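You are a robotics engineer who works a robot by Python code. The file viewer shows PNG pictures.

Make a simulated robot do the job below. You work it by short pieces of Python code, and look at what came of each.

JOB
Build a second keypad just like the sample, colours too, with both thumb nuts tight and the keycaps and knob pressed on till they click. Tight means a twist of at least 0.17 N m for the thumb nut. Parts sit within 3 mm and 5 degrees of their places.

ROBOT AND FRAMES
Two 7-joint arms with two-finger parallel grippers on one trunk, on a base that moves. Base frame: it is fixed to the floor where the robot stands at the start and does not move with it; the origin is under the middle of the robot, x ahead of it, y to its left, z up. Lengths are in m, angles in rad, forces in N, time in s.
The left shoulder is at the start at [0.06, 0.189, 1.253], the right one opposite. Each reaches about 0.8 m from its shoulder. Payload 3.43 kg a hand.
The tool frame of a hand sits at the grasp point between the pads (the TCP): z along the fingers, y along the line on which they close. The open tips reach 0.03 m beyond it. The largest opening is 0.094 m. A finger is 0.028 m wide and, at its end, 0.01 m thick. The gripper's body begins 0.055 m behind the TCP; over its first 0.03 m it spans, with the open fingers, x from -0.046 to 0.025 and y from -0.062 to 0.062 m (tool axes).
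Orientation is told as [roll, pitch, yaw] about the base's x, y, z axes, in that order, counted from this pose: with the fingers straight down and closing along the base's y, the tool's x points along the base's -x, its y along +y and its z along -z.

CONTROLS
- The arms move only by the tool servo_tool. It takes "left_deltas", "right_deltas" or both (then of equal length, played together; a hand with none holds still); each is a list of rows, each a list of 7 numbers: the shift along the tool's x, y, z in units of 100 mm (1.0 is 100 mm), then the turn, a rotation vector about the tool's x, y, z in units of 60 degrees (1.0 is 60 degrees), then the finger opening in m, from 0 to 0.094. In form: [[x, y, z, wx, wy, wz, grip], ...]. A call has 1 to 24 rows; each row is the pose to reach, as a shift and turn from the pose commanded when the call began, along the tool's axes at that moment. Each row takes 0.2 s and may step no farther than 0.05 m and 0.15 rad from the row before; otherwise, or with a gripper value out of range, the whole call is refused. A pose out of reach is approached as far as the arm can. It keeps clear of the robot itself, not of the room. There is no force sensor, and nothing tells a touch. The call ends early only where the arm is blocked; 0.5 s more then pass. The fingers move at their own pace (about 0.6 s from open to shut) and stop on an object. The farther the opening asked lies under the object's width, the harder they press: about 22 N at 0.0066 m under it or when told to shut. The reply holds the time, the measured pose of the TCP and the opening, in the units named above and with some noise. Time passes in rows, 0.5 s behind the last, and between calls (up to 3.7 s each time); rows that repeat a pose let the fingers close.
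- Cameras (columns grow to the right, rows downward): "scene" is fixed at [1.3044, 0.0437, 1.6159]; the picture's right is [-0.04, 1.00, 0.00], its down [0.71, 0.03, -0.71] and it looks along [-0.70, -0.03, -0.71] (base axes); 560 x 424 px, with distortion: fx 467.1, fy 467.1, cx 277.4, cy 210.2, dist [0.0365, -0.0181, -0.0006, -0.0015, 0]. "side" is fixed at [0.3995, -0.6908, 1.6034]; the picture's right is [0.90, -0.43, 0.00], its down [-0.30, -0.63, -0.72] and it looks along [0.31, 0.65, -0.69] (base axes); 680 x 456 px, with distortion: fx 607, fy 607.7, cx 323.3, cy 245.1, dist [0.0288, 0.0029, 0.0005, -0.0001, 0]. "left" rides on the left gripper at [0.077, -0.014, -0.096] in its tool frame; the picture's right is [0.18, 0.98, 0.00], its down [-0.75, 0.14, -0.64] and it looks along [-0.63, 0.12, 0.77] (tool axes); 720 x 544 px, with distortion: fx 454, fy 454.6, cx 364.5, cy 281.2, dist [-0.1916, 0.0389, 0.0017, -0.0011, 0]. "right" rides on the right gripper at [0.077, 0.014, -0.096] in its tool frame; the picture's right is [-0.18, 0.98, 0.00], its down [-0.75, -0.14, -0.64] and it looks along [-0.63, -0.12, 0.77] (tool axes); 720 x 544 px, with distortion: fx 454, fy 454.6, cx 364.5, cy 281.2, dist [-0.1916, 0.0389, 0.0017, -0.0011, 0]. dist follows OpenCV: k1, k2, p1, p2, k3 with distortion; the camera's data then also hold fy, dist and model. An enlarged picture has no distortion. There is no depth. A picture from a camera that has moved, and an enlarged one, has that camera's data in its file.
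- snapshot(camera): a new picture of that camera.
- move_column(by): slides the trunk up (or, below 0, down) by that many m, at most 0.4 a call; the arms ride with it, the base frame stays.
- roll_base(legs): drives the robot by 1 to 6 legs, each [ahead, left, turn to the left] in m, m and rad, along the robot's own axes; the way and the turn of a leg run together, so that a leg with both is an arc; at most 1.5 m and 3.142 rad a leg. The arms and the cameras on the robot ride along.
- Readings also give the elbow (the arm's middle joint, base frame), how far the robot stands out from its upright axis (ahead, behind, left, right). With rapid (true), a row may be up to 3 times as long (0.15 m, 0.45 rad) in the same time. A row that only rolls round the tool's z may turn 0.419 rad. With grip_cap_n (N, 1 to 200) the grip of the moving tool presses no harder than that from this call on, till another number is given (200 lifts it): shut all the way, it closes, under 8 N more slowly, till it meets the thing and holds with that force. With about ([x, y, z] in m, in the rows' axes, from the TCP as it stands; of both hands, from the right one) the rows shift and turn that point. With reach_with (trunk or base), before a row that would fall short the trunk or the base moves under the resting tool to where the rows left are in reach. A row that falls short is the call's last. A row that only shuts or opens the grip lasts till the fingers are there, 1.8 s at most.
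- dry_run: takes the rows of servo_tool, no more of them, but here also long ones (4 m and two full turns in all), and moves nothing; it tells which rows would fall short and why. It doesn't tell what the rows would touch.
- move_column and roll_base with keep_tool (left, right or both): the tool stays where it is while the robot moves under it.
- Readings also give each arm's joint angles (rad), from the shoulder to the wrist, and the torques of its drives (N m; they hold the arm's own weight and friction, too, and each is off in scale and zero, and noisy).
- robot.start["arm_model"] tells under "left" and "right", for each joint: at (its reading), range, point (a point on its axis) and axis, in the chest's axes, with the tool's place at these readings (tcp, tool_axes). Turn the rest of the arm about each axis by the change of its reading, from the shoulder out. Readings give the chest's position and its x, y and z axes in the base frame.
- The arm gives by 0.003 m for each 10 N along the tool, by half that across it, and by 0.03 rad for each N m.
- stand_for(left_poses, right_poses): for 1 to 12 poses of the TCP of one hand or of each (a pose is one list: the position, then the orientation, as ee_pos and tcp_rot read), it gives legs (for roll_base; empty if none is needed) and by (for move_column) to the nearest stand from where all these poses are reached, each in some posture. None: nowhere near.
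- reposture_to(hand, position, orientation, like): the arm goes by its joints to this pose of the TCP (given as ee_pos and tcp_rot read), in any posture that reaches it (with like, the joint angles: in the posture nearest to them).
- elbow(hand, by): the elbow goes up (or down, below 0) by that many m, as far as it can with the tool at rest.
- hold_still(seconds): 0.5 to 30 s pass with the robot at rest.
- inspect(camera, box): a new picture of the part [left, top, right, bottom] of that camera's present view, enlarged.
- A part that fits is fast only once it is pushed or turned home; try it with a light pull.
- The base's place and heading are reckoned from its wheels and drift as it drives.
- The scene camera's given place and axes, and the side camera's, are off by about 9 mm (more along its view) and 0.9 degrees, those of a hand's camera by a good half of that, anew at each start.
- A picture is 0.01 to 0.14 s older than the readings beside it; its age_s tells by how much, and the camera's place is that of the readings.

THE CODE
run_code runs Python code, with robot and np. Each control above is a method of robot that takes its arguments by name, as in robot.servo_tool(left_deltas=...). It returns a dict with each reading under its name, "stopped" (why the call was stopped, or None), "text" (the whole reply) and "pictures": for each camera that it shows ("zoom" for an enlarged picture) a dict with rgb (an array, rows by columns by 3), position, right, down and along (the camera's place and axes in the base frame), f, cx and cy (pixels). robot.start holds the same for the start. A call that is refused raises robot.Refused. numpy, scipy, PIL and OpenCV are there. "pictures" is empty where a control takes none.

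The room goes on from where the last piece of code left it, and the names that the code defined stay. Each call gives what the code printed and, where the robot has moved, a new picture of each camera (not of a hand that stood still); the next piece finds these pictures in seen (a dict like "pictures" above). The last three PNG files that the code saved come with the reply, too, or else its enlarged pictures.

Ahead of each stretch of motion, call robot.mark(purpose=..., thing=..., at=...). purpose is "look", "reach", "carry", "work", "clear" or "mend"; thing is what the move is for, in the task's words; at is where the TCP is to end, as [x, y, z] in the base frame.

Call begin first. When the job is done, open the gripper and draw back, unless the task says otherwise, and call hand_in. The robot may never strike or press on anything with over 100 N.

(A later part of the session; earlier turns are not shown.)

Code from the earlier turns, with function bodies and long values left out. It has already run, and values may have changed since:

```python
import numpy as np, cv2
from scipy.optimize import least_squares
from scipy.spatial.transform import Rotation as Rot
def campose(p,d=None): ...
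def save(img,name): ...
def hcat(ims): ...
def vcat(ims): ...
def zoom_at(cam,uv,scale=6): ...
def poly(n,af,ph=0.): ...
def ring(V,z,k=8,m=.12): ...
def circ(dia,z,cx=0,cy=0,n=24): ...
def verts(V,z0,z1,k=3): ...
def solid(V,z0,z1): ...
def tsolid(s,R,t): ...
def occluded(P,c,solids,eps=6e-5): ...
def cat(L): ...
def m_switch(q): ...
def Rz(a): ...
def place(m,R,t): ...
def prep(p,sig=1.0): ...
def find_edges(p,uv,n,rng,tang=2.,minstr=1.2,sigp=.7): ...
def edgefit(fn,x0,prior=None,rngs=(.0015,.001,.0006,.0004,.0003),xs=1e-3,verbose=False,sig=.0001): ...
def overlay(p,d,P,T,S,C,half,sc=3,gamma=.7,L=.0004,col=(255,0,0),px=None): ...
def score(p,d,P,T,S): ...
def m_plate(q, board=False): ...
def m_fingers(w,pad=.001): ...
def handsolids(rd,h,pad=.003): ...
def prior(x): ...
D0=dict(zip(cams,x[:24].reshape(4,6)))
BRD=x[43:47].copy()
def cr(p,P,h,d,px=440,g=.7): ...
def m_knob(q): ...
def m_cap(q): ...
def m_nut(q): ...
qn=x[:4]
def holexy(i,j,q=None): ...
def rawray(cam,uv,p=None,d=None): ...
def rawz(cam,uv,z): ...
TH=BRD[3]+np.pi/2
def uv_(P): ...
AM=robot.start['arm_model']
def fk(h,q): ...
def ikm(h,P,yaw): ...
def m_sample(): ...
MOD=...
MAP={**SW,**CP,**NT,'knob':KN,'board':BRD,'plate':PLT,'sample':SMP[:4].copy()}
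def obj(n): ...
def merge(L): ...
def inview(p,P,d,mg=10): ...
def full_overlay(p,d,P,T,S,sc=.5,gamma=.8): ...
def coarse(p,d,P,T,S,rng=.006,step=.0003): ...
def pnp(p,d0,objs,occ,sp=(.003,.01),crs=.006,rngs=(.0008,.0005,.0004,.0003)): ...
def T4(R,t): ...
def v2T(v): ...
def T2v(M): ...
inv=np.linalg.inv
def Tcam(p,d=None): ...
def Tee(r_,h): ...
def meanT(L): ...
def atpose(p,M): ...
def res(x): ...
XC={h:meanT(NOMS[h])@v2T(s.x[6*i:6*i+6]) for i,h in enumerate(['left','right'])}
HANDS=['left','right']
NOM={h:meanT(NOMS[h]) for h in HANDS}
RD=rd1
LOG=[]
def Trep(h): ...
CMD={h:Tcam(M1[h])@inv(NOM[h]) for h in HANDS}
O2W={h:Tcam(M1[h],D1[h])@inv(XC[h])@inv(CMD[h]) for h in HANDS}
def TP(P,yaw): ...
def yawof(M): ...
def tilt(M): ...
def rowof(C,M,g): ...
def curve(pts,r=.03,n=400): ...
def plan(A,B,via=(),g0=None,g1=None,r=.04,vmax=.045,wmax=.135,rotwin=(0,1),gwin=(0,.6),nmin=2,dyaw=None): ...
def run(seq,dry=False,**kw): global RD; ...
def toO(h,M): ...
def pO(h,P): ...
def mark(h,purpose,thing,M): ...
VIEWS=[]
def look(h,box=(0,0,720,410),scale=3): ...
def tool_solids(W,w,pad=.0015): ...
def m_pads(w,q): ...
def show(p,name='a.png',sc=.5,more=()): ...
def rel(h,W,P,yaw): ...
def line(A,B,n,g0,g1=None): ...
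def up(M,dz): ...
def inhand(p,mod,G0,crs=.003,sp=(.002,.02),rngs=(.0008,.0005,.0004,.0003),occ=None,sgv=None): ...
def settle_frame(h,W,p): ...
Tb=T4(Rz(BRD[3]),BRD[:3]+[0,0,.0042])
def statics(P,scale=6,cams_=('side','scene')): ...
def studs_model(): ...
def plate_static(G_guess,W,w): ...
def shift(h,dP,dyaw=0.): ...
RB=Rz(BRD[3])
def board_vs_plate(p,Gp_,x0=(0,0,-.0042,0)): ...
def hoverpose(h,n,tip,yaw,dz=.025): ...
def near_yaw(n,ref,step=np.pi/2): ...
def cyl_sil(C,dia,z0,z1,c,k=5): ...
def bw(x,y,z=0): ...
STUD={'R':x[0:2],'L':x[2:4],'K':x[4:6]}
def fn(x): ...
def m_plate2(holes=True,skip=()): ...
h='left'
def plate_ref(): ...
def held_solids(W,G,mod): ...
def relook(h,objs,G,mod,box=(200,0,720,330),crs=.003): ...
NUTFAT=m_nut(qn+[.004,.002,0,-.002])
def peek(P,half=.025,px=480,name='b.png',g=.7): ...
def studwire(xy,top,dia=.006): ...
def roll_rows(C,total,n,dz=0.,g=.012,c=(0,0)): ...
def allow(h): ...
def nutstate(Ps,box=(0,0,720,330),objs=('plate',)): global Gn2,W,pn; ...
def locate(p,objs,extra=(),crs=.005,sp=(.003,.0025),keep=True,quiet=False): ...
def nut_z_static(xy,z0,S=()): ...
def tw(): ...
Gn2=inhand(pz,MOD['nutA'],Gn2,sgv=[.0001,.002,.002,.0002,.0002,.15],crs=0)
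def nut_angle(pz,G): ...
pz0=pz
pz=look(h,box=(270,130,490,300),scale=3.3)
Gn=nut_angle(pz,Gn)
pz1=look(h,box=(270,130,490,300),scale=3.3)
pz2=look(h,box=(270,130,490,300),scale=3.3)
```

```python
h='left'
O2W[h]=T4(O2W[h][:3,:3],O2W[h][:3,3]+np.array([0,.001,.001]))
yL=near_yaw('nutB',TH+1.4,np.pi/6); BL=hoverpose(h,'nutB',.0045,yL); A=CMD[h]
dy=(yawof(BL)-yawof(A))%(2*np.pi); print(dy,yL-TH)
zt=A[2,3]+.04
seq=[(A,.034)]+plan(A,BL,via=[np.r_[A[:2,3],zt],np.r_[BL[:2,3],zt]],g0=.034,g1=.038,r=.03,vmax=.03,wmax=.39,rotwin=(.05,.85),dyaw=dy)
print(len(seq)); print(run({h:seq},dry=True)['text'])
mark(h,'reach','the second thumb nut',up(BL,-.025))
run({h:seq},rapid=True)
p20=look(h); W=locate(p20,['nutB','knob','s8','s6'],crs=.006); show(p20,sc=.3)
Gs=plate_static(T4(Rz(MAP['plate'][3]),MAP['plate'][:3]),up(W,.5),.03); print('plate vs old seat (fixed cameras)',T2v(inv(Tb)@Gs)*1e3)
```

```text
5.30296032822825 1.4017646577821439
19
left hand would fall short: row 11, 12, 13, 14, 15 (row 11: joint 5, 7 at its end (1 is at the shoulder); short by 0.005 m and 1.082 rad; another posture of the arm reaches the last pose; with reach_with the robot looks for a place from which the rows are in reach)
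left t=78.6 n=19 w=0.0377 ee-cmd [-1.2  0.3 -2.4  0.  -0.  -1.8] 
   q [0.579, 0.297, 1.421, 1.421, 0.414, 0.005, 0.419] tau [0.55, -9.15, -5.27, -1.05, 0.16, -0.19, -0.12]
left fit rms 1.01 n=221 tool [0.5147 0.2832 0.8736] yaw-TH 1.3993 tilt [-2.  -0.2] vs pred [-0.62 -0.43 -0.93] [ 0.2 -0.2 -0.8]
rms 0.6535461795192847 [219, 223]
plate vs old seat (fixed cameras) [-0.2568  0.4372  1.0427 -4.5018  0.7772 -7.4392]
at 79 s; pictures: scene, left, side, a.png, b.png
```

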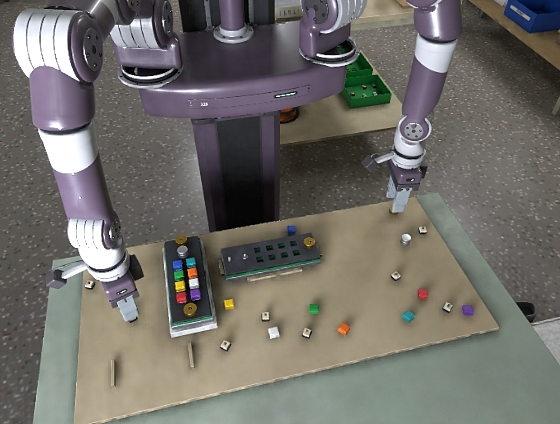

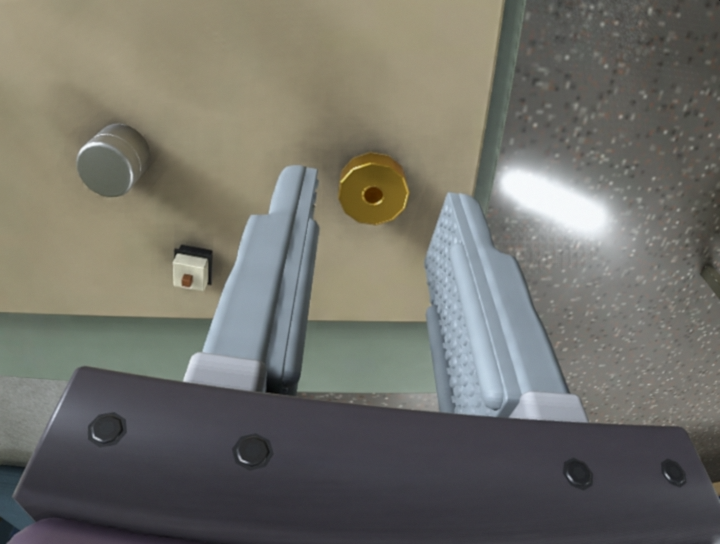

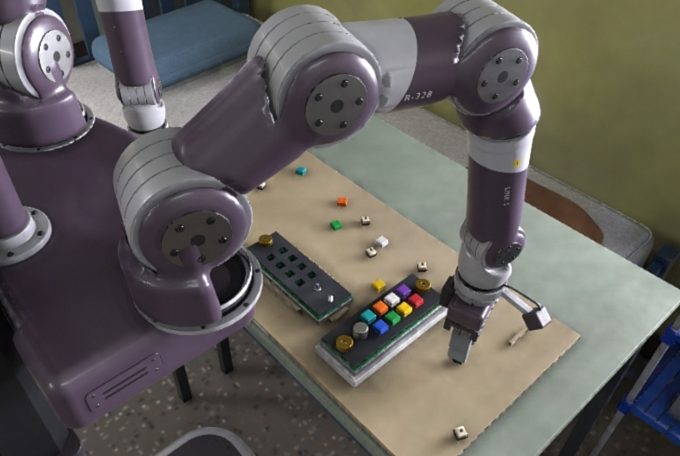

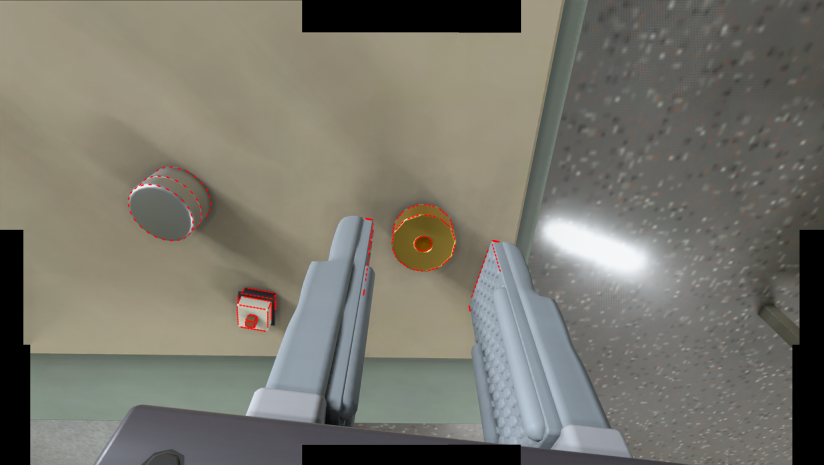

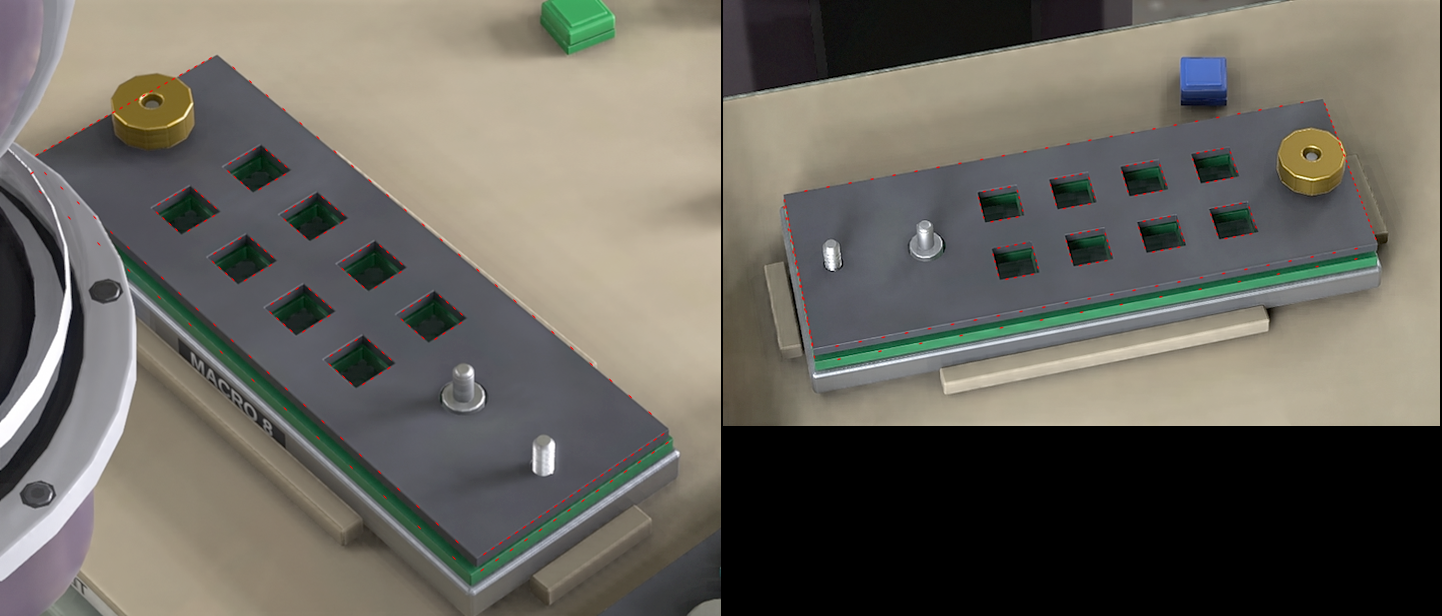

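```python
v=T2v(inv(Tb)@Gs); MAP['plate']=np.r_[bw(v[0]+.0002,v[1],.0052),BRD[3]+v[5]]
def pw(x,y,z=0): return MAP['plate'][:3]+Rz(MAP['plate'][3])@np.array([x,y,z])
def pdir(e): return Rz(MAP['plate'][3]).T@e
zr=statics(pw(.073,0,.005))
def fn(x):
    out=[]
    for c,z in zr.items():
        cc=campose(z,D0[c])[1]; zp=MAP['plate'][2]
        out.append((z,D0[c],*cat([cyl_sil(pw(x[0],x[1]),.0059,zp+.002,zp+.008,cc,8),cyl_sil(pw(x[2],x[3]),.006,zp+.004,zp+.009,cc,8)]),[]))
    return out
x=edgefit(fn,[.0893,-.0002,.0557,-.0003],rngs=(.0007,.0005,.0004)); print('studs in the plate frame',x*1e3); SP={'R':x[:2],'K':x[2:],'L':np.array([-.0875,-.0001])}
def grasp(h,n,W,p,tip,yaw,gopen,gclose,objs,box=(0,0,720,400),**kw):
    """down from the hover, close, and measure the part in the grip while it still lies on the mat"""
    settle_frame(h,W,p)
    B=rel(h,W,MAP[n][:3]+[0,0,.03+tip-.0003],yaw)
    run({h:line(CMD[h],B,3,gopen)+[(B,gopen),(B,gclose)]},**kw)
    pg=look(h,box=box); Wg=locate(pg,[n]+objs,crs=.003)
    G0=inv(Wg)@T4(Rz(MAP[n][3]),MAP[n][:3]); G0[:3,:3]=Rz(np.arctan2(G0[1,0],G0[0,0]))@np.diag([1,-1,-1.])
    G=inhand(pg,MOD[n],G0,sgv=[.002,.002,.00002,.0002,.0002,.05],crs=.002)
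    return pg,Wg,G
def carry(h,G,P,yaw,g,clear,dz=.02,via=None,**kw):
    Wt=TP(np.array(P)+[0,0,clear+G[2,3]],yaw); Wt[:3,3]-=Wt[:3,:3]@np.r_[G[:2,3],0]
    B=toO(h,Wt); A=CMD[h]; zt=B[2,3]+dz
    seq=plan(A,B,via=[np.r_[A[:2,3],zt],np.r_[B[:2,3],zt]],g0=g,g1=g,r=.025,vmax=.04,rotwin=(.08,.88))
    seq=seq[:-1]+[(up(B,.002),g),(B,g)]
    return seq,B
pg,Wg,Gn=grasp(h,'nutB',W,p20,.0045,yL,.038,.012,['knob','s8'])
Ps=pw(*SP['R'],.0114)
seq,B=carry(h,Gn,Ps,TH+2.0,.012,.003,dz=.022)
print(len(seq),run({h:seq},dry=True)['text']); save(np.zeros((8,8,3),np.uint8),'b.png')
```

```text
studs in the plate frame [89.3529 -0.2389 55.673  -0.3082]
left t=80.0 n=5 w=0.0240 ee-cmd [-1.1 -1.4 -1.5 -1.  -5.   4.7] 
   q [0.576, 0.389, 1.468, 1.292, 0.415, -0.01, 0.419] tau [0.86, -9.84, -4.89, -1.6, 0.17, -0.13, -0.08]
left fit rms 1.02 n=183 tool [0.5161 0.2852 0.8476] yaw-TH 1.3987 tilt [6.2 1.7] vs pred [ 1.18 -0.2   1.86] [ 1.4 -0.8 -0.3]
held: rms 0.99 n=60 pos [ 0.33 -0.02 34.47] rot vs guess [  0.   -0.  -17.4]
16 every row is in reach
at 80 s; pictures: scene, left, side, b.png
```

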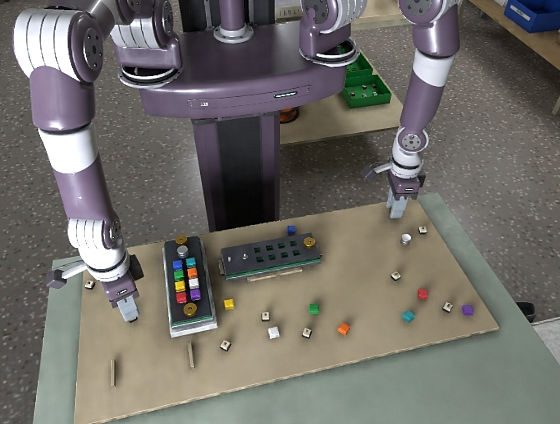

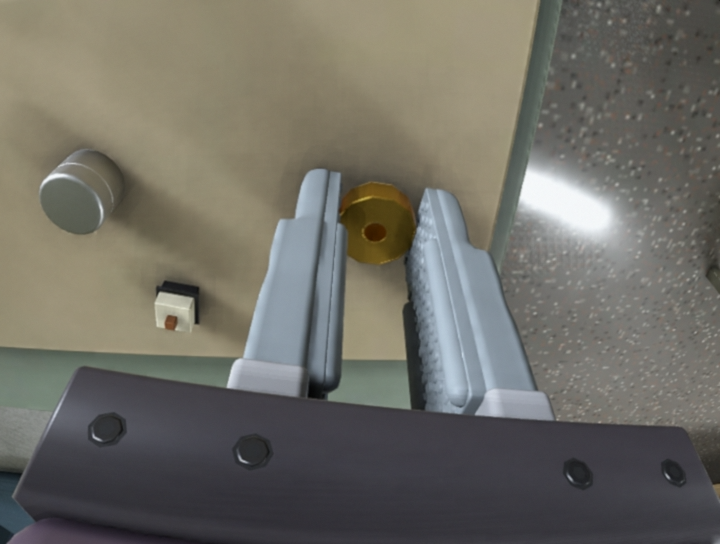

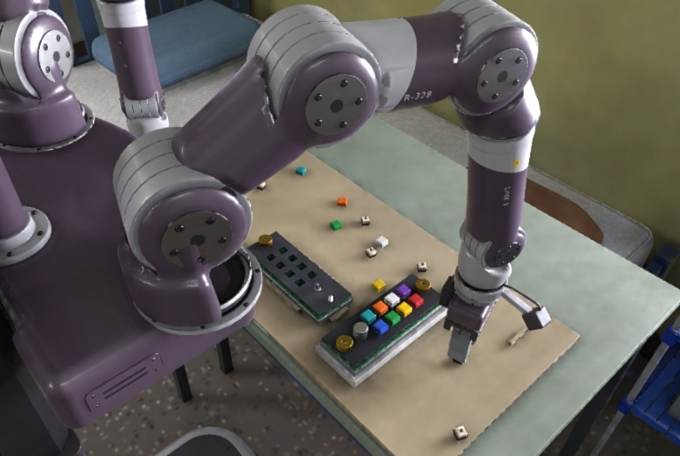

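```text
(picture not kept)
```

```python
def fit_frame(h,key='cmd',verbose=False):
    Vs=[v for v in VIEWS if v['h']==h and not v.get('contact')]
    A=np.array([(v[key] if key!='rep' else v['rep']@inv(NOM[h]))[:3,3] for v in Vs]); Bm=np.array([(v['meas']@inv(XC[h]))[:3,3] for v in Vs])
    f=lambda x:(A@Rz(x[3]).T+x[:3]-Bm)
    s=least_squares(lambda x:np.r_[f(x).ravel()/.0007,(x[3]-.008)/.002],np.zeros(4),x_scale=1e-3,loss='soft_l1')
    if verbose:
        for b,e in zip(Bm,f(s.x)): print(np.round(uv_(b),3),np.round(uv_(-e)*1e3,1))
    return T4(Rz(s.x[3]),s.x[:3]),s.x
for v in VIEWS:
    P=(v['meas']@inv(XC[v['h']]))[:3,3]
    if v['h']=='left' and np.linalg.norm(P[:2]-pw(*SP['L'])[:2])<.01 and P[2]<.884: v['contact']=True
for hh in HANDS:
    M,x=fit_frame(hh,verbose=True); print(hh,x,fit_frame(hh,'rep')[1],fit_frame(hh,'ee')[1]); O2W[hh]=M
seq,B=carry(h,Gn,Ps,TH+2.0,.012,.0035,dz=.022)
mark(h,'carry','the second thumb nut onto the right stud',up(B,-.01))
run({h:seq})
def collar(): return place((*circ(.0119,.0009,*SP['K'],n=32),[solid(poly(12,.006)+SP['K'],0,.013)]),Rz(MAP['plate'][3]),MAP['plate'][:3])
MAP['nutA']=np.r_[pw(*SP['L'],0),0]
p21,W=relook(h,['plate',collar()],Gn,NUTFAT,box=(100,100,620,400),crs=.004)
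print('nut foot vs stud tip',pdir((W@Gn)[:3,3]-Ps)*1e3); show(p21,sc=.45)
```

```text
[0.63  0.021 0.874] [ 0.  -0.2 -0.3]
[0.63  0.022 0.848] [-0.2  0.4 -0. ]
[ 0.643 -0.109  0.884] [-1.2 -1.3 -0.5]
[0.574 0.126 0.874] [0.1 0.1 0.3]
[0.576 0.128 0.848] [1.8 0.1 0.5]
left [0.0003 0.0013 0.0042 0.0051] [-0.0008  0.0023  0.0031  0.0052] [ 0.0009 -0.0001  0.0032  0.0071]
[ 0.832 -0.457  0.882] [-0.1  0.2 -0.5]
[ 0.645 -0.193  0.886] [0.5 0.4 0.5]
[ 0.643 -0.194  0.877] [-0.1 -0.1  0.6]
[ 0.643 -0.194  0.871] [-0.3 -0.5 -0.5]
right [-0.0005  0.0008  0.0044  0.0081] [-0.0016  0.0026  0.0025  0.0067] [-0.0005  0.0013  0.0028  0.008 ]
STOPPED stopped in row 16 (left hand): the arm was blocked; the commanded pose is now the measured one
left t=85.4 n=16 w=0.0240 ee-cmd [-35.   -7.6 -22.3   2.8  52.    7.4] 
   q [-0.742, 1.129, -0.117, 2.066, 0.991, 0.019, 1.752] tau [0.93, -14.58, -5.82, -1.98, 0.21, -0.17, -0.09]
left fit rms 0.79 n=90 tool [ 0.6794 -0.0571  0.907 ] yaw-TH 1.9898 tilt [-35.8 -36.5] vs pred [-2.65  2.16 -1.31] [-0.8  0.2 -1.1]
nut foot vs stud tip [-34.6662  -6.8423  24.5121]
at 85 s; pictures: scene, left, side, a.png
```

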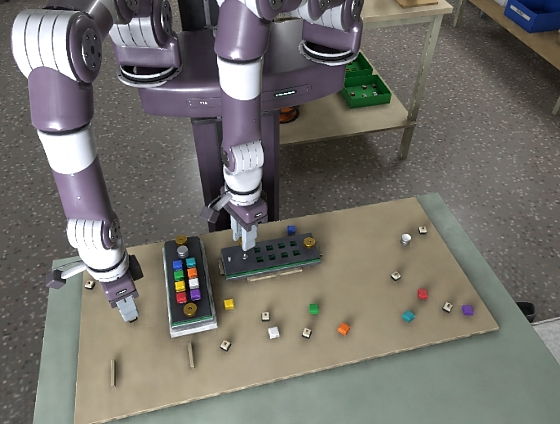

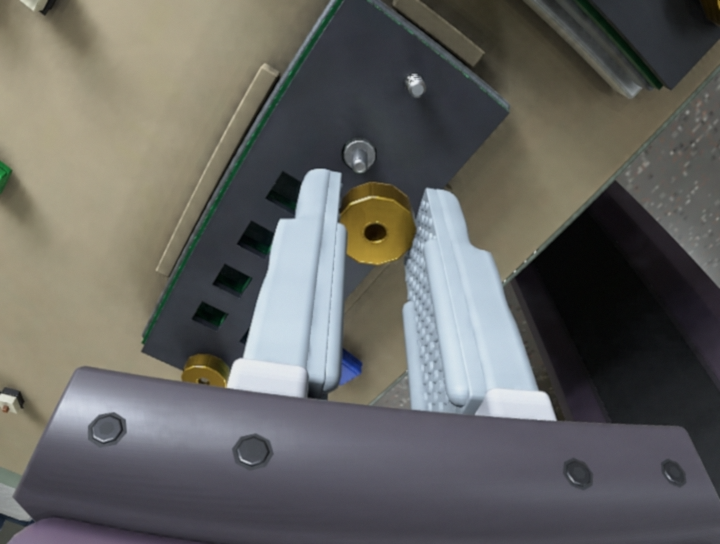

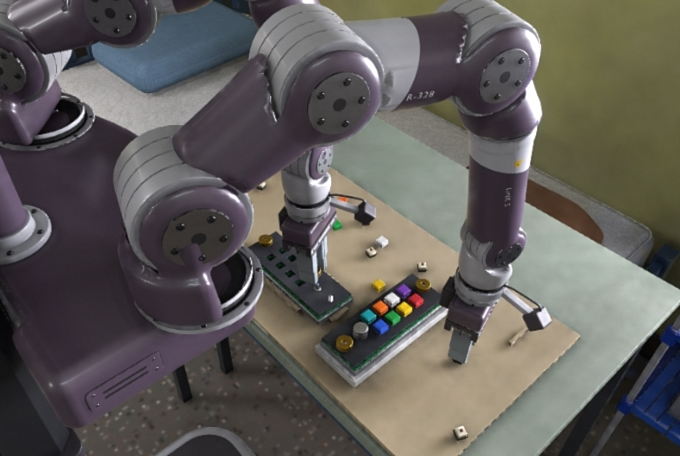

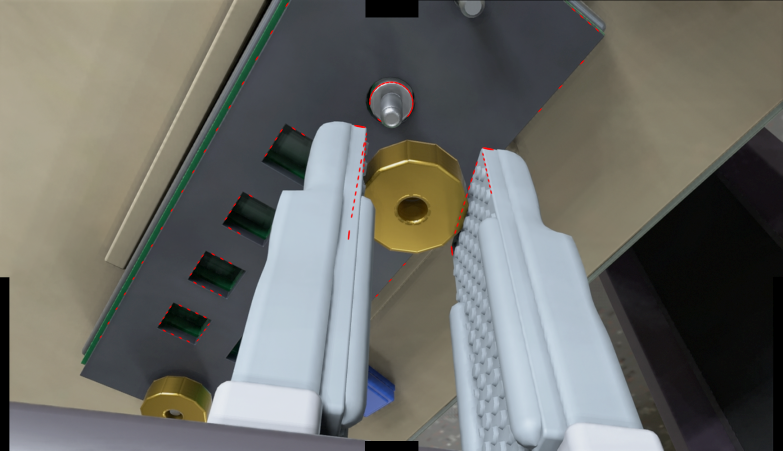

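```python
print(RD['text'])
VIEWS[-1]['contact']=True
CMD[h]=meanT([p21['rep']@inv(NOM[h]),Tee(RD,h)])
Gn2=inhand(p21,MOD['nutA'],Gn,sgv=[.002,.002,.00002,.0002,.0002,.05],crs=0)
Gs2=plate_static(T4(Rz(MAP['plate'][3]),MAP['plate'][:3]),W,.024); print('plate now vs before',T2v(inv(Gs)@Gs2)*1e3)
print(robot.dry_run(left_deltas=[rowof(CMD[h],M,g) for M,g in plan(CMD[h],B,via=[B[:3,3]+[0,0,.02]],g0=.012,g1=.012,r=.02,vmax=.015)])['text'])
```

```text
time_s: 85.4
left_ee_pos: [0.679, -0.0632, 0.9042]
left_tcp_rot: [-0.003, 0.052, 2.274]
left_width: 0.024
left_joint angles: [-0.742, 1.129, -0.117, 2.066, 0.991, 0.019, 1.752]
left_joint torques: [0.93, -14.58, -5.82, -1.98, 0.21, -0.17, -0.09]
left_elbow: [0.6257, -0.0314, 1.3769]
right_ee_pos: [0.8337, -0.2771, 0.8717]
right_tcp_rot: [-0.001, -0.001, 2.165]
right_width: 0.0281
right_joint angles: [0.316, 0.93, 0.499, 1.538, 0.009, 0.175, -2.217]
right_joint torques: [0.59, -13.65, -7.52, -1.79, 0.05, 0.01, -0.1]
right_elbow: [0.7521, -0.2749, 1.337]
left joints allow a turn about the tool's z of: [5.585, -1.571]
trunk travel left (down, up): [-0.827, 0.163]
robot x, y, heading: [0.353, -0.0963, 0.272]
stands out: [0.467, 0.249, 0.28, 0.407]
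chest position: [0.3551, -0.0961, 1.2541]
chest axes: [[0.963, 0.2694, -0.0018], [-0.2694, 0.963, 0.0013], [0.0021, -0.0008, 1.0]]
stopped in row 16 (left hand): the arm was blocked; the commanded pose is now the measured one
held: rms 0.89 n=59 pos [ 0.62 -0.09 34.47] rot vs guess [-0.  -0.  -7.6]
rms 0.6439816784736931 [95, 216]
plate now vs before [-0.0004 -0.0207 -0.0682 -1.8366  0.0186  0.105 ]
every row is in reach
at 85 s; pictures: scene, side, b.png
```

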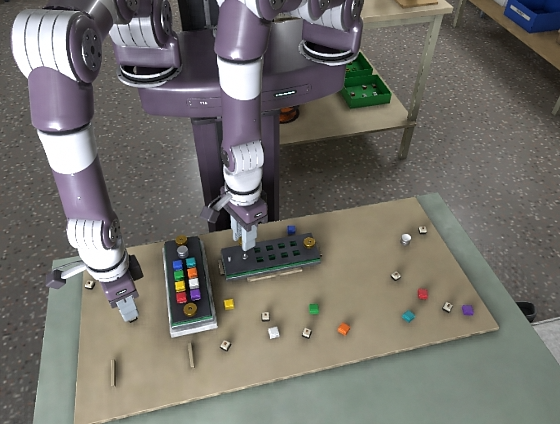

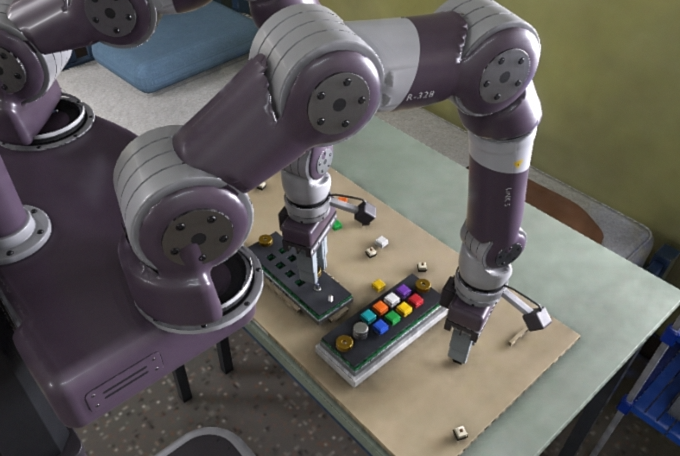

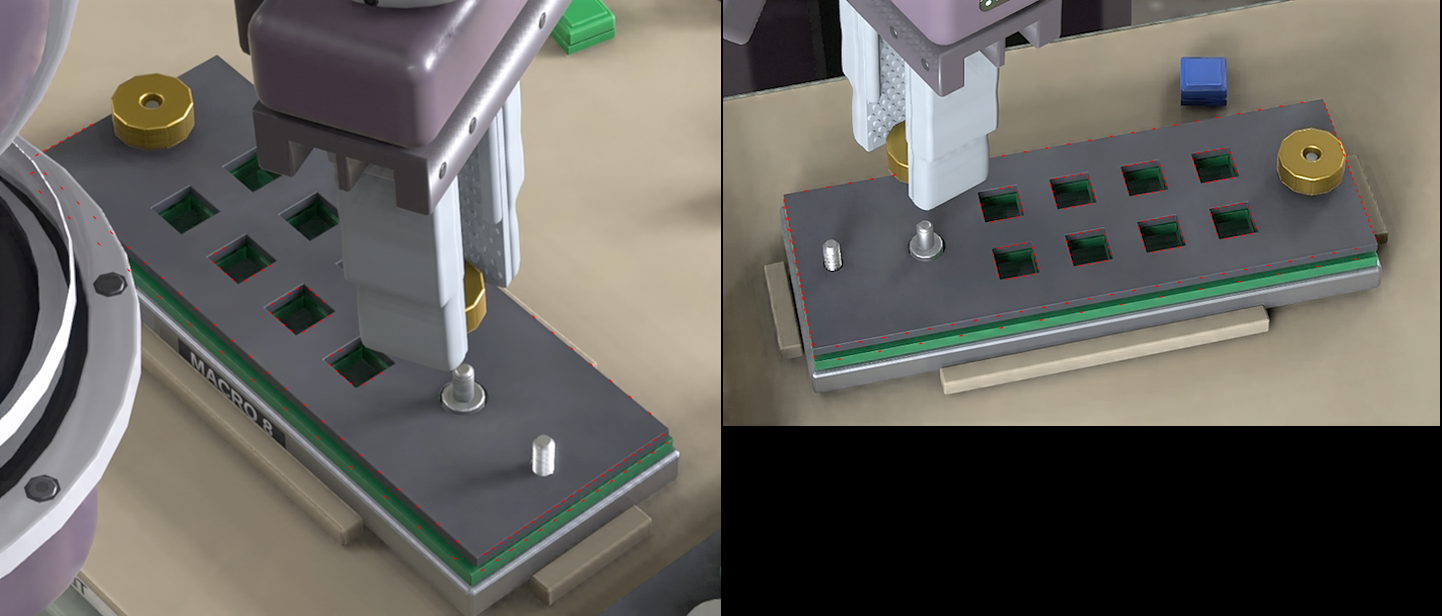

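```python
def chestT():
    return T4(np.array(RD['chest axes']).T,np.array(RD['chest position']))
def ik_like(h,M,q0,j5=0.,j6=None):
    rg=np.array(AM[h]['range']); Tt=inv(chestT())@M; q0=np.array(q0,float)
    def r(q):
        R,t,_=fk(h,q); return np.r_[(t-Tt[:3,3])*1000,Rot.from_matrix(R@Tt[:3,:3].T).as_rotvec()*500,(q[1:4]-q0[1:4])*.5,(q[4]-j5)*5,0 if j6 is None else (q[5]-j6)*5]
    return least_squares(r,np.clip(q0,rg[:,0]+.01,rg[:,1]-.01),bounds=(rg[:,0],rg[:,1])).x
Bh=up(B,.016); q0=np.array(RD['left_joint angles']); qg=ik_like(h,Bh,np.r_[q0[:4],0,.2,2.7],j6=.25); print(qg)
for a in np.linspace(0,1,6):
    R,t,_=fk(h,q0+(qg-q0)*a); M=O2W[h]@chestT()@T4(R,t); print(np.round(pdir((M@Gn)[:3,3]-Ps)*1e3,1),np.round(tilt(M),3))
```

```text
[-0.8012  1.0799  0.0813  1.7742  0.0046  0.2049  2.8055]
[-32.8  -7.   26.2] [-0.037 -0.04 ]
[-19.8  -7.8  24.8] [-0.058 -0.028]
[-10.3  -8.6  23.4] [-0.065 -0.013]
[-4.3 -8.2 21.9] [-0.057 -0.   ]
[-1.1 -5.6 20.6] [-0.034  0.005]
[ 0.   0.  19.5] [0. 0.]
at 85 s; pictures: none, as the robot has not moved
```

```python
def rpy(M): return [float(a) for a in Rot.from_matrix(M[:3,:3]@np.diag([-1.,1,-1])).as_euler('xyz')]
mark(h,'mend','unroll the forearm to reach the right stud with the second thumb nut',Bh)
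RD=robot.reposture_to(hand=h,position=[float(a) for a in Bh[:3,3]],orientation=rpy(Bh),like=[float(a) for a in qg]); print(RD['stopped'],RD['left_joint angles'],T2v(inv(Bh)@Tee(RD,h))*1e3,allow(h))
CMD[h]=Bh
p22,W=relook(h,['plate',collar()],Gn,NUTFAT,box=(100,100,620,400),crs=.004); VIEWS[-1]['contact']=True
print('nut foot vs stud tip',pdir((W@Gn)[:3,3]-Ps)*1e3); show(p22,sc=.45)
```

```text
Traceback (most recent call last):
  File "code65", line 4, in <module>
    RD=robot.reposture_to(hand=h,position=[float(a) for a in Bh[:3,3]],orientation=rpy(Bh),like=[float(a) for a in qg]); print(RD['stopped'],RD['left_joint angles'],T2v(inv(Bh)@Tee(RD,h))*1e3,allow(h))
Refused: it found no way there; nothing moved
at 85 s; pictures: scene, side
```

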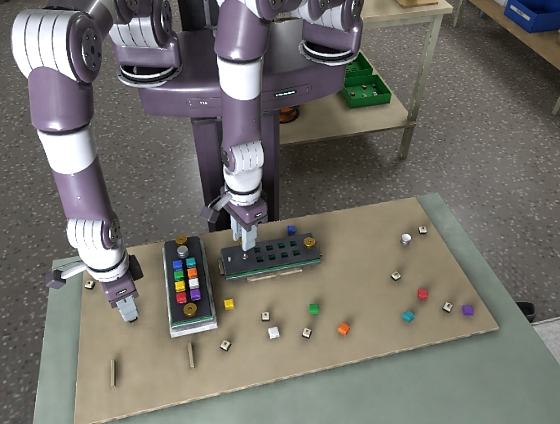

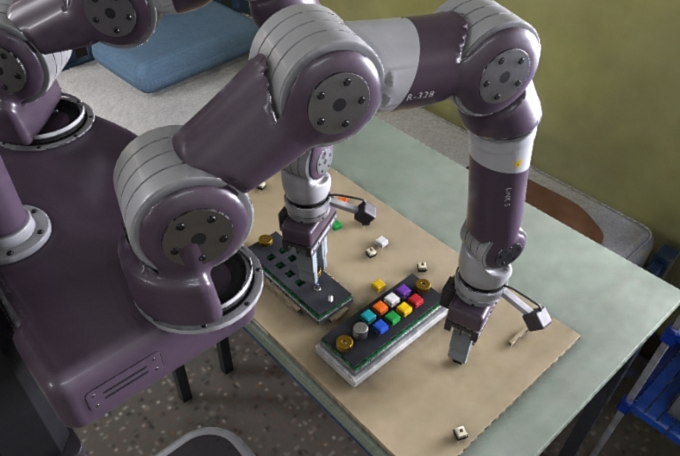

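```python
A=CMD[h]; yN=TH+.02
A1=TP(A[:3,3]+[0,0,0],yawof(B)-1.98)
seq=plan(A,A1@T4(np.eye(3),[0,0,-.0005]),g0=.012,g1=.012,wmax=.38,nmin=6)
run({h:seq},rapid=True)
print(allow(h))
```

```text
left t=87.5 n=8 w=0.0240 ee-cmd [0.8 1.1 0.5 3.  2.  0.5] 
   q [-0.75, 1.086, -0.023, 1.976, 0.021, 0.099, 0.756] tau [0.76, -14.2, -6.19, -2.36, 0.18, -0.03, -0.09]
[3.84, -2.269]
at 87 s; pictures: scene, left, side
```

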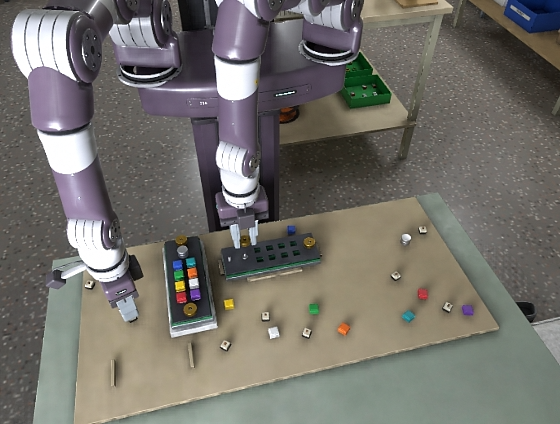

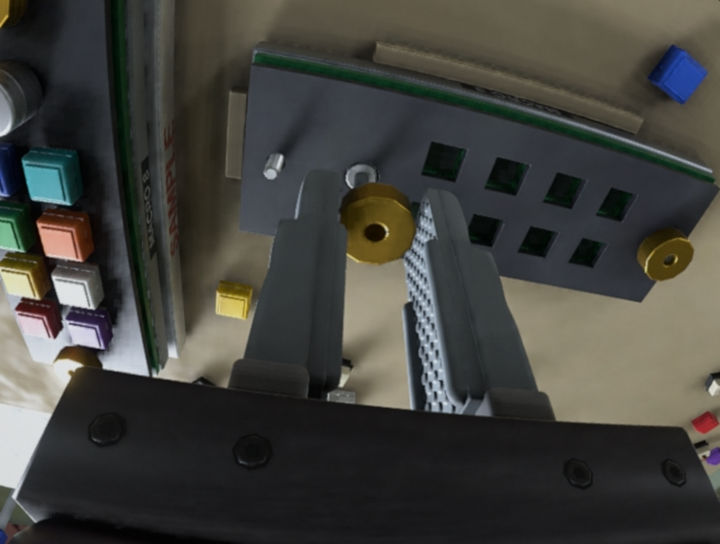

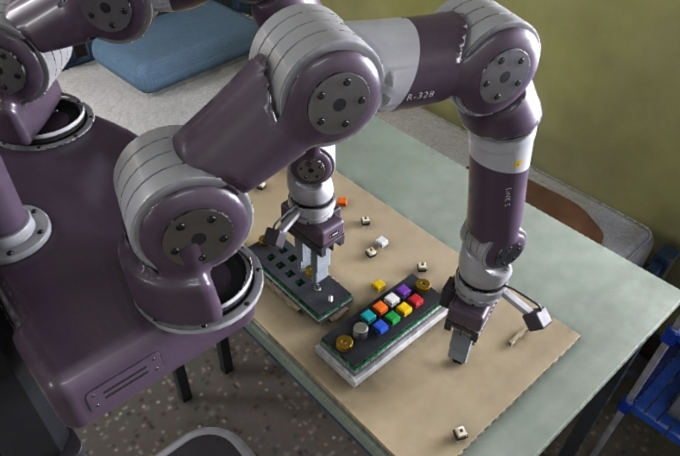

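```python
def blank(): save(np.zeros((4,4,3),np.uint8),'b.png')
def measure(h,G,P,objs,fat,box=(100,60,720,340),crs=.003,contact=False):
    global W,pl
    pl,W=relook(h,objs,G,fat,box=box,crs=crs); VIEWS[-1]['contact']=contact
    M=W@G; e=M[:3,3]-P; ya=(np.arctan2(M[1,0],M[0,0])-MAP['plate'][3]+np.pi/4)%(np.pi/2)-np.pi/4
    print('   part vs target',np.round(pdir(e)*1e3,2),'yaw %.1f mrad'%(ya*1e3)); return e,ya
Gn[0,3]=.0005
e,_=measure(h,Gn,Ps,['plate',collar()],NUTFAT,crs=.004,contact=True)
B=shift(h,-e+[0,0,.0025])
mark(h,'carry','the second thumb nut onto the right stud',up(B,-.009))
seq=plan(CMD[h],B,via=[B[:3,3]+[0,0,.02]],g0=.012,g1=.012,r=.018,vmax=.014)
run({h:seq})
e,_=measure(h,Gn,Ps,['plate',collar()],NUTFAT,contact=True); show(pl,sc=.4)
```

```text
left fit rms 1.02 n=190 tool [ 0.6802 -0.0568  0.9072] yaw-TH 0.0155 tilt [-0.2 -1.6] vs pred [ 0.08  2.95 -0.44] [ 5.   0.  -2.7]
   part vs target [-36.54  -7.54  24.6 ] yaw -480.2 mrad
left t=88.9 n=6 w=0.0240 ee-cmd [ 0.   0.4  1.   2.   1.  -0.5] 
   q [-0.806, 1.19, -0.045, 1.813, 0.01, 0.18, 0.826] tau [0.66, -16.16, -6.59, -2.36, 0.13, -0.19, -0.02]
left fit rms 0.82 n=187 tool [ 0.6972 -0.0899  0.8854] yaw-TH 0.0186 tilt [ 0.2 -0. ] vs pred [-0.56  1.55 -1.08] [ 2.2 -1.2 -2.3]
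   part vs target [-0.04 -0.31  2.8 ] yaw -477.1 mrad
at 89 s; pictures: scene, left, side, a.png
```

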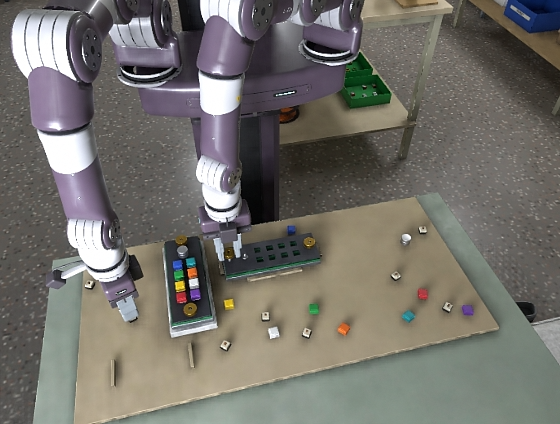

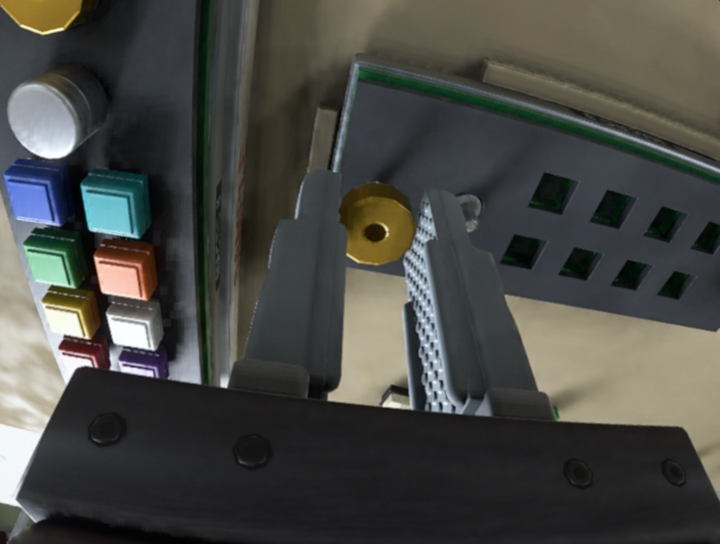

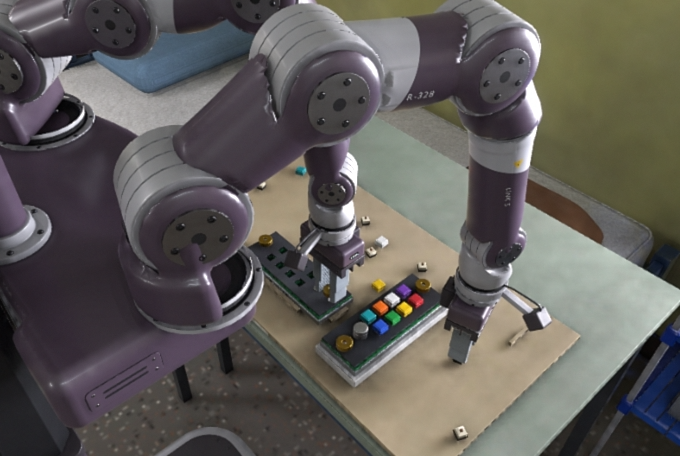

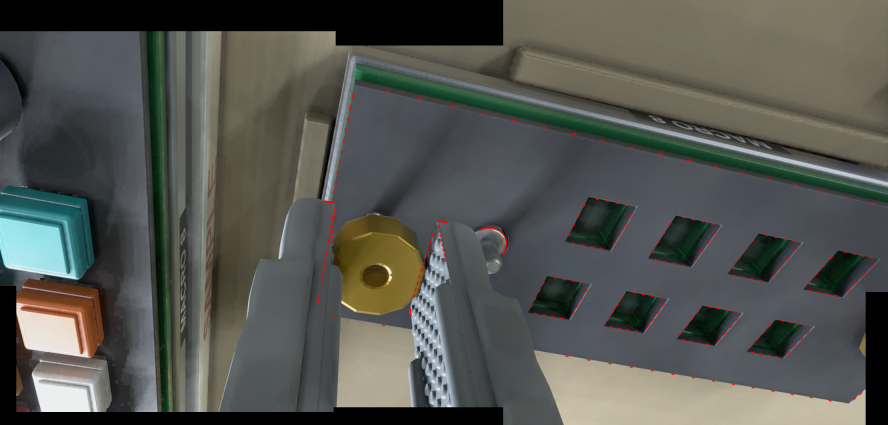

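```python
B=shift(h,[-e[0],-e[1],-.006])
run({h:line(CMD[h],B,3,.012)})
e,_=measure(h,Gn,Ps,['plate',collar()],NUTFAT,contact=True)
if e[2]<-.002:
    B=shift(h,[0,0,-.0068-e[2]-.0015])
    run({h:line(CMD[h],B,2,.012)})
    e,_=measure(h,Gn,Ps,['plate',collar()],NUTFAT,contact=True)
print(allow(h)); blank()
```

```text
left t=89.8 n=3 w=0.0240 ee-cmd [-0.5 -0.3 -0.2  2.   1.  -0.5] 
   q [-0.806, 1.208, -0.042, 1.799, 0.01, 0.176, 0.826] tau [0.83, -15.4, -6.46, -2.66, 0.28, -0.2, -0.09]
left fit rms 0.81 n=181 tool [ 0.6977 -0.0905  0.8798] yaw-TH 0.0184 tilt [-0.9 -1.3] vs pred [-0.07  2.13 -1.  ] [ 2.  -1.3 -2.4]
   part vs target [ 0.73  0.05 -2.78] yaw -477.3 mrad
left t=90.3 n=2 w=0.0240 ee-cmd [-0.1  0.9 -1.1  2.   1.  -0.5] 
   q [-0.805, 1.218, -0.04, 1.789, 0.01, 0.171, 0.824] tau [1.44, -13.63, -5.6, -2.42, 0.25, -0.25, -0.11]
left fit rms 0.93 n=178 tool [ 0.6974 -0.0902  0.8752] yaw-TH 0.0168 tilt [ 0.7 -1.5] vs pred [-1.35  1.97 -1.03] [ 1.9 -1.1 -4.3]
   part vs target [ 0.26 -0.18 -7.32] yaw -478.9 mrad
[3.84, -2.094]
at 90 s; pictures: scene, left, side
```

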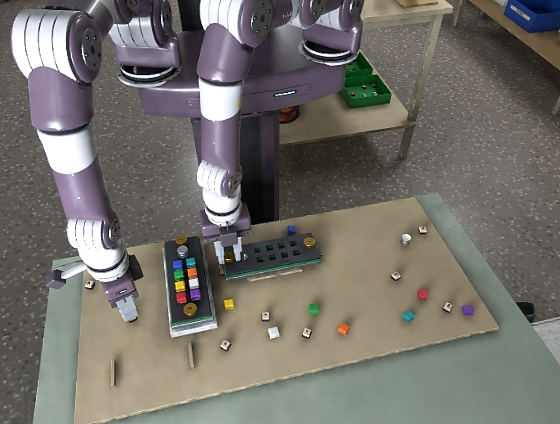

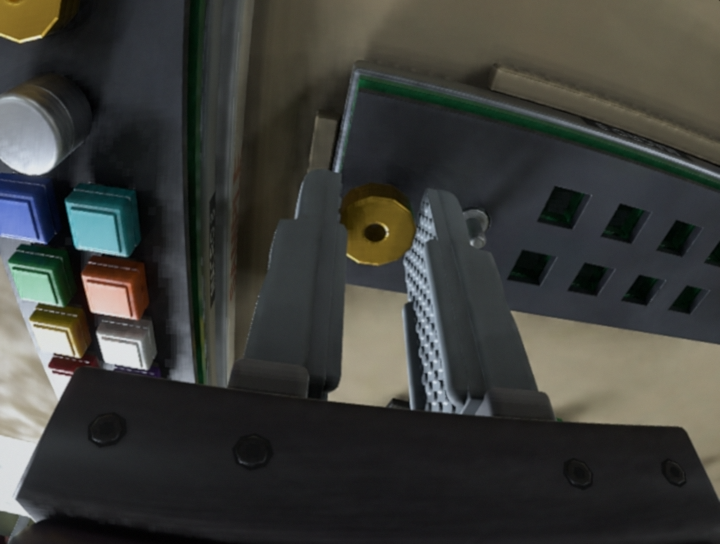

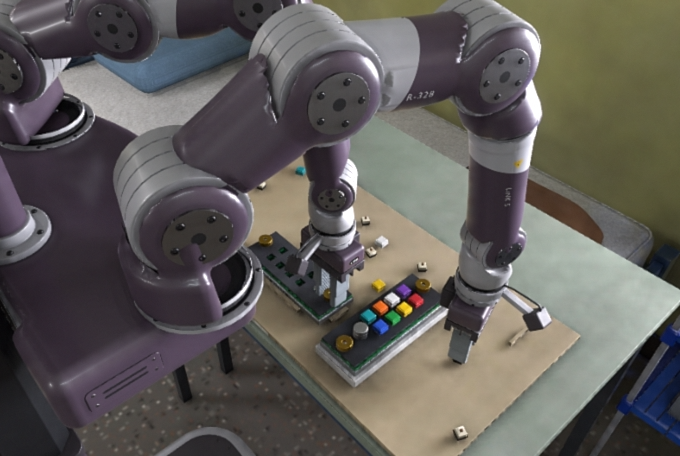

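```python
cN=(.0005,0); GO=.0298
mark(h,'work','screw the second thumb nut down and tighten it',up(CMD[h],-.004))
run({h:roll_rows(CMD[h],3.66,10,.0008,c=cN)})
e,_=measure(h,Gn,Ps,['plate',collar()],NUTFAT,box=(0,0,720,340),contact=True)
def stroke(turn,back=5.68,dz=.0008):
    C=CMD[h]; run({h:[(C,GO)]+roll_rows(C,-back,15,0.,g=GO,c=cN)})
    if RD['stopped']: return False
    C=CMD[h]; run({h:[(C,.012)]+roll_rows(C,turn,int(np.ceil(turn/.4+.8)),dz,c=cN)})
    return not RD['stopped']
if e[2]<-.0075 and not RD['stopped']:
    stroke(5.68)
    e,_=measure(h,Gn,Ps,['plate',collar()],NUTFAT,box=(0,0,720,340),contact=True)
nut_z_static(SP['R']+[.0,.0],.002,tool_solids(W,RD[h+'_width'],.001))
```

```text
left t=92.7 n=10 w=0.0240 ee-cmd [ 1.1 -0.3 -0.1  1.   1.  -4.3] 
   q [-0.806, 1.161, 0.079, 1.721, -0.003, 0.178, -2.817] tau [0.35, -13.15, -4.58, -1.6, 0.32, 0.05, -0.15]
left fit rms 1.00 n=153 tool [ 0.697  -0.0903  0.8744] yaw-TH 2.6452 tilt [-0.7 -0.7] vs pred [-2.95  1.22 -2.02] [-1.1  0.9 -0.5]
   part vs target [ 0.51  0.37 -8.11] yaw 578.7 mrad
left t=97.4 n=16 w=0.0300 ee-cmd [-1.6 -0.1  1.9  7.   1.  -1.5] 
   q [-0.808, 1.094, 0.223, 1.634, -0.023, 0.185, 2.882] tau [0.64, -15.37, -6.7, -2.57, 0.16, -0.17, -0.09]
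left t=101.3 n=16 w=0.0233 ee-cmd [-1.5 -0.4  1.3 -3.   3.   0.7] 
   q [-0.806, 1.037, 0.342, 1.559, 0.012, 0.199, -2.84] tau [1.28, -14.4, -6.4, -2.21, 0.01, 0.14, -0.05]
left fit rms 0.96 n=153 tool [ 0.6959 -0.0901  0.8708] yaw-TH 2.6424 tilt [-2.3  0.5] vs pred [-2.53  1.49 -2.27] [-0.8  0.1  1.9]
   part vs target [  0.06  -0.74 -11.71] yaw 575.9 mrad
nut foot above plate: {'scene': np.float64(3.58)}
at 101 s; pictures: scene, left, side, b.png
```

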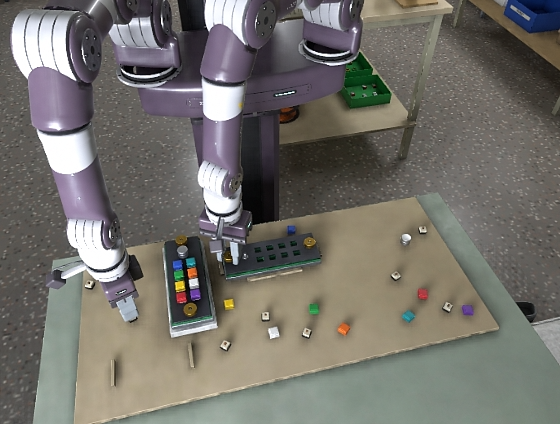

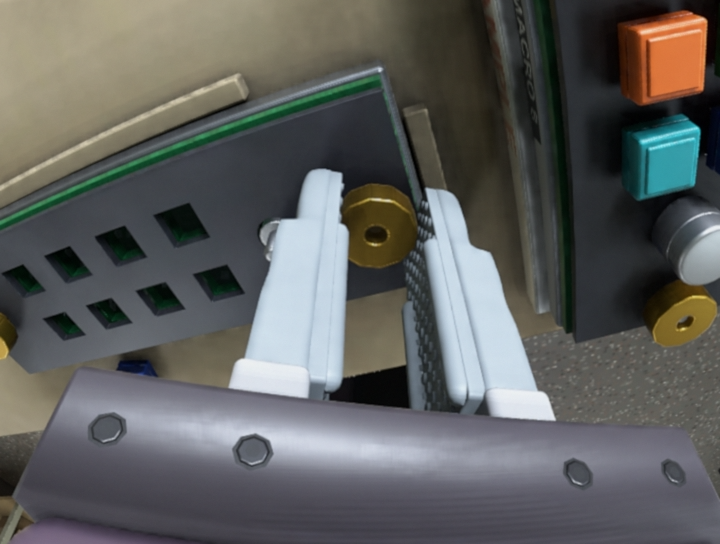

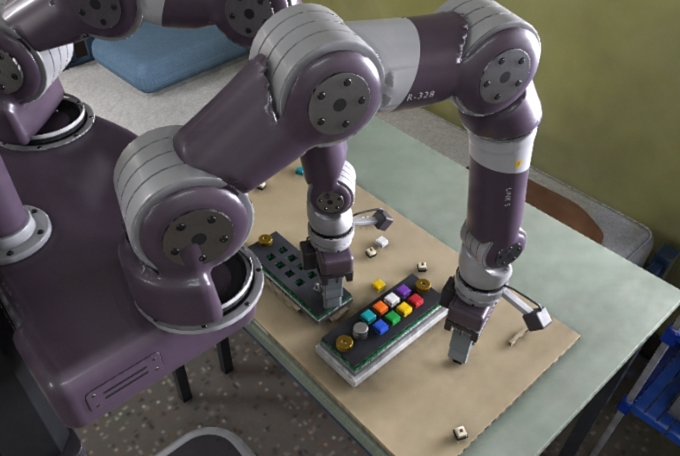

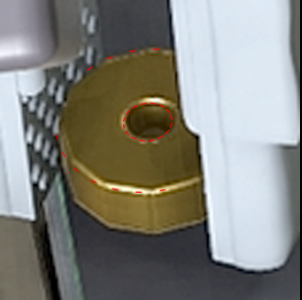

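```python
def nut_z_static(xy,z0,S=()):
    zz=statics(pw(*xy,.01)); out={}; ims=[]
    for c,z in zz.items():
        m=(*cat([circ(qn[2],qn[1]-.0004,n=16),circ(.0244,qn[1],n=24)]),[])
        def fn(x): return [(z,D0[c],*place(m,RB,pw(*xy,0)+[x[1],x[2],x[0]])[:2],list(S))]
        try:
            x=edgefit(fn,[z0,0,0],lambda x:x[1:]/.00002,rngs=(.001,.0006,.0004)); out[c]=round(float(x[0])*1e3,2); ims.append(overlay(*fn(x)[0],pw(*xy,.01),.02,px=300))
        except ValueError: pass
    print('nut foot above plate:',out); return ims
ims=nut_z_static(SP['R'],.002,tool_solids(W,RD[h+'_width'],.001))
for k in range(2):
    if not stroke(5.68,dz=.0004): break
    print('width',RD['left_width'],'torque',tw())
e,_=measure(h,Gn,Ps,['plate',collar()],NUTFAT,box=(0,0,720,340),contact=True)
ims+=nut_z_static(SP['R'],.0008,tool_solids(W,RD[h+'_width'],.001))
zl=zoom_at('left',(377,228),6); ims.append(cv2.resize(zl['rgb'][70:480,150:560],(300,300)))
save(hcat(ims),'b.png')
```

```text
nut foot above plate: {'scene': 3.29}
left t=105.2 n=16 w=0.0293 ee-cmd [-1.1 -0.7  0.9  3.  -0.  -5.5] 
   q [-0.806, 1.004, 0.41, 1.511, -0.01, 0.213, 2.869] tau [0.49, -15.24, -6.76, -2.32, 0.12, -0.2, -0.13]
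left t=109.0 n=16 w=0.0223 ee-cmd [-1.8 -0.8  1.5 -2.  -1.   1.7] 
   q [-0.806, 0.974, 0.475, 1.464, 0.007, 0.227, -2.831] tau [1.14, -14.71, -6.66, -2.66, 0.13, 0.07, -0.02]
width 0.0223 torque -0.02
left t=112.9 n=16 w=0.0296 ee-cmd [-2.  -1.8  1.   2.   8.  -4.5] 
   q [-0.805, 0.991, 0.457, 1.477, 0.002, 0.208, 2.857] tau [0.87, -14.39, -6.69, -2.78, 0.16, -0.21, -0.07]
left t=117.3 n=16 w=0.0225 ee-cmd [-1.5 -1.2  0.8 -3.   2.   0.7] 
   q [-0.806, 0.96, 0.524, 1.426, 0.019, 0.229, -2.845] tau [0.13, -17.45, -8.36, -3.67, 0.21, -0.28, -0.02]
width 0.0225 torque -0.02
left fit rms 0.91 n=140 tool [ 0.6956 -0.0903  0.871 ] yaw-TH 2.6432 tilt [-4.2  0.4] vs pred [-2.13 -1.35 -1.24] [-2.   0.4  0.9]
   part vs target [  0.19  -1.05 -11.53] yaw 576.7 mrad
nut foot above plate: {'scene': 1.29}
at 117 s; pictures: scene, side, b.png
```

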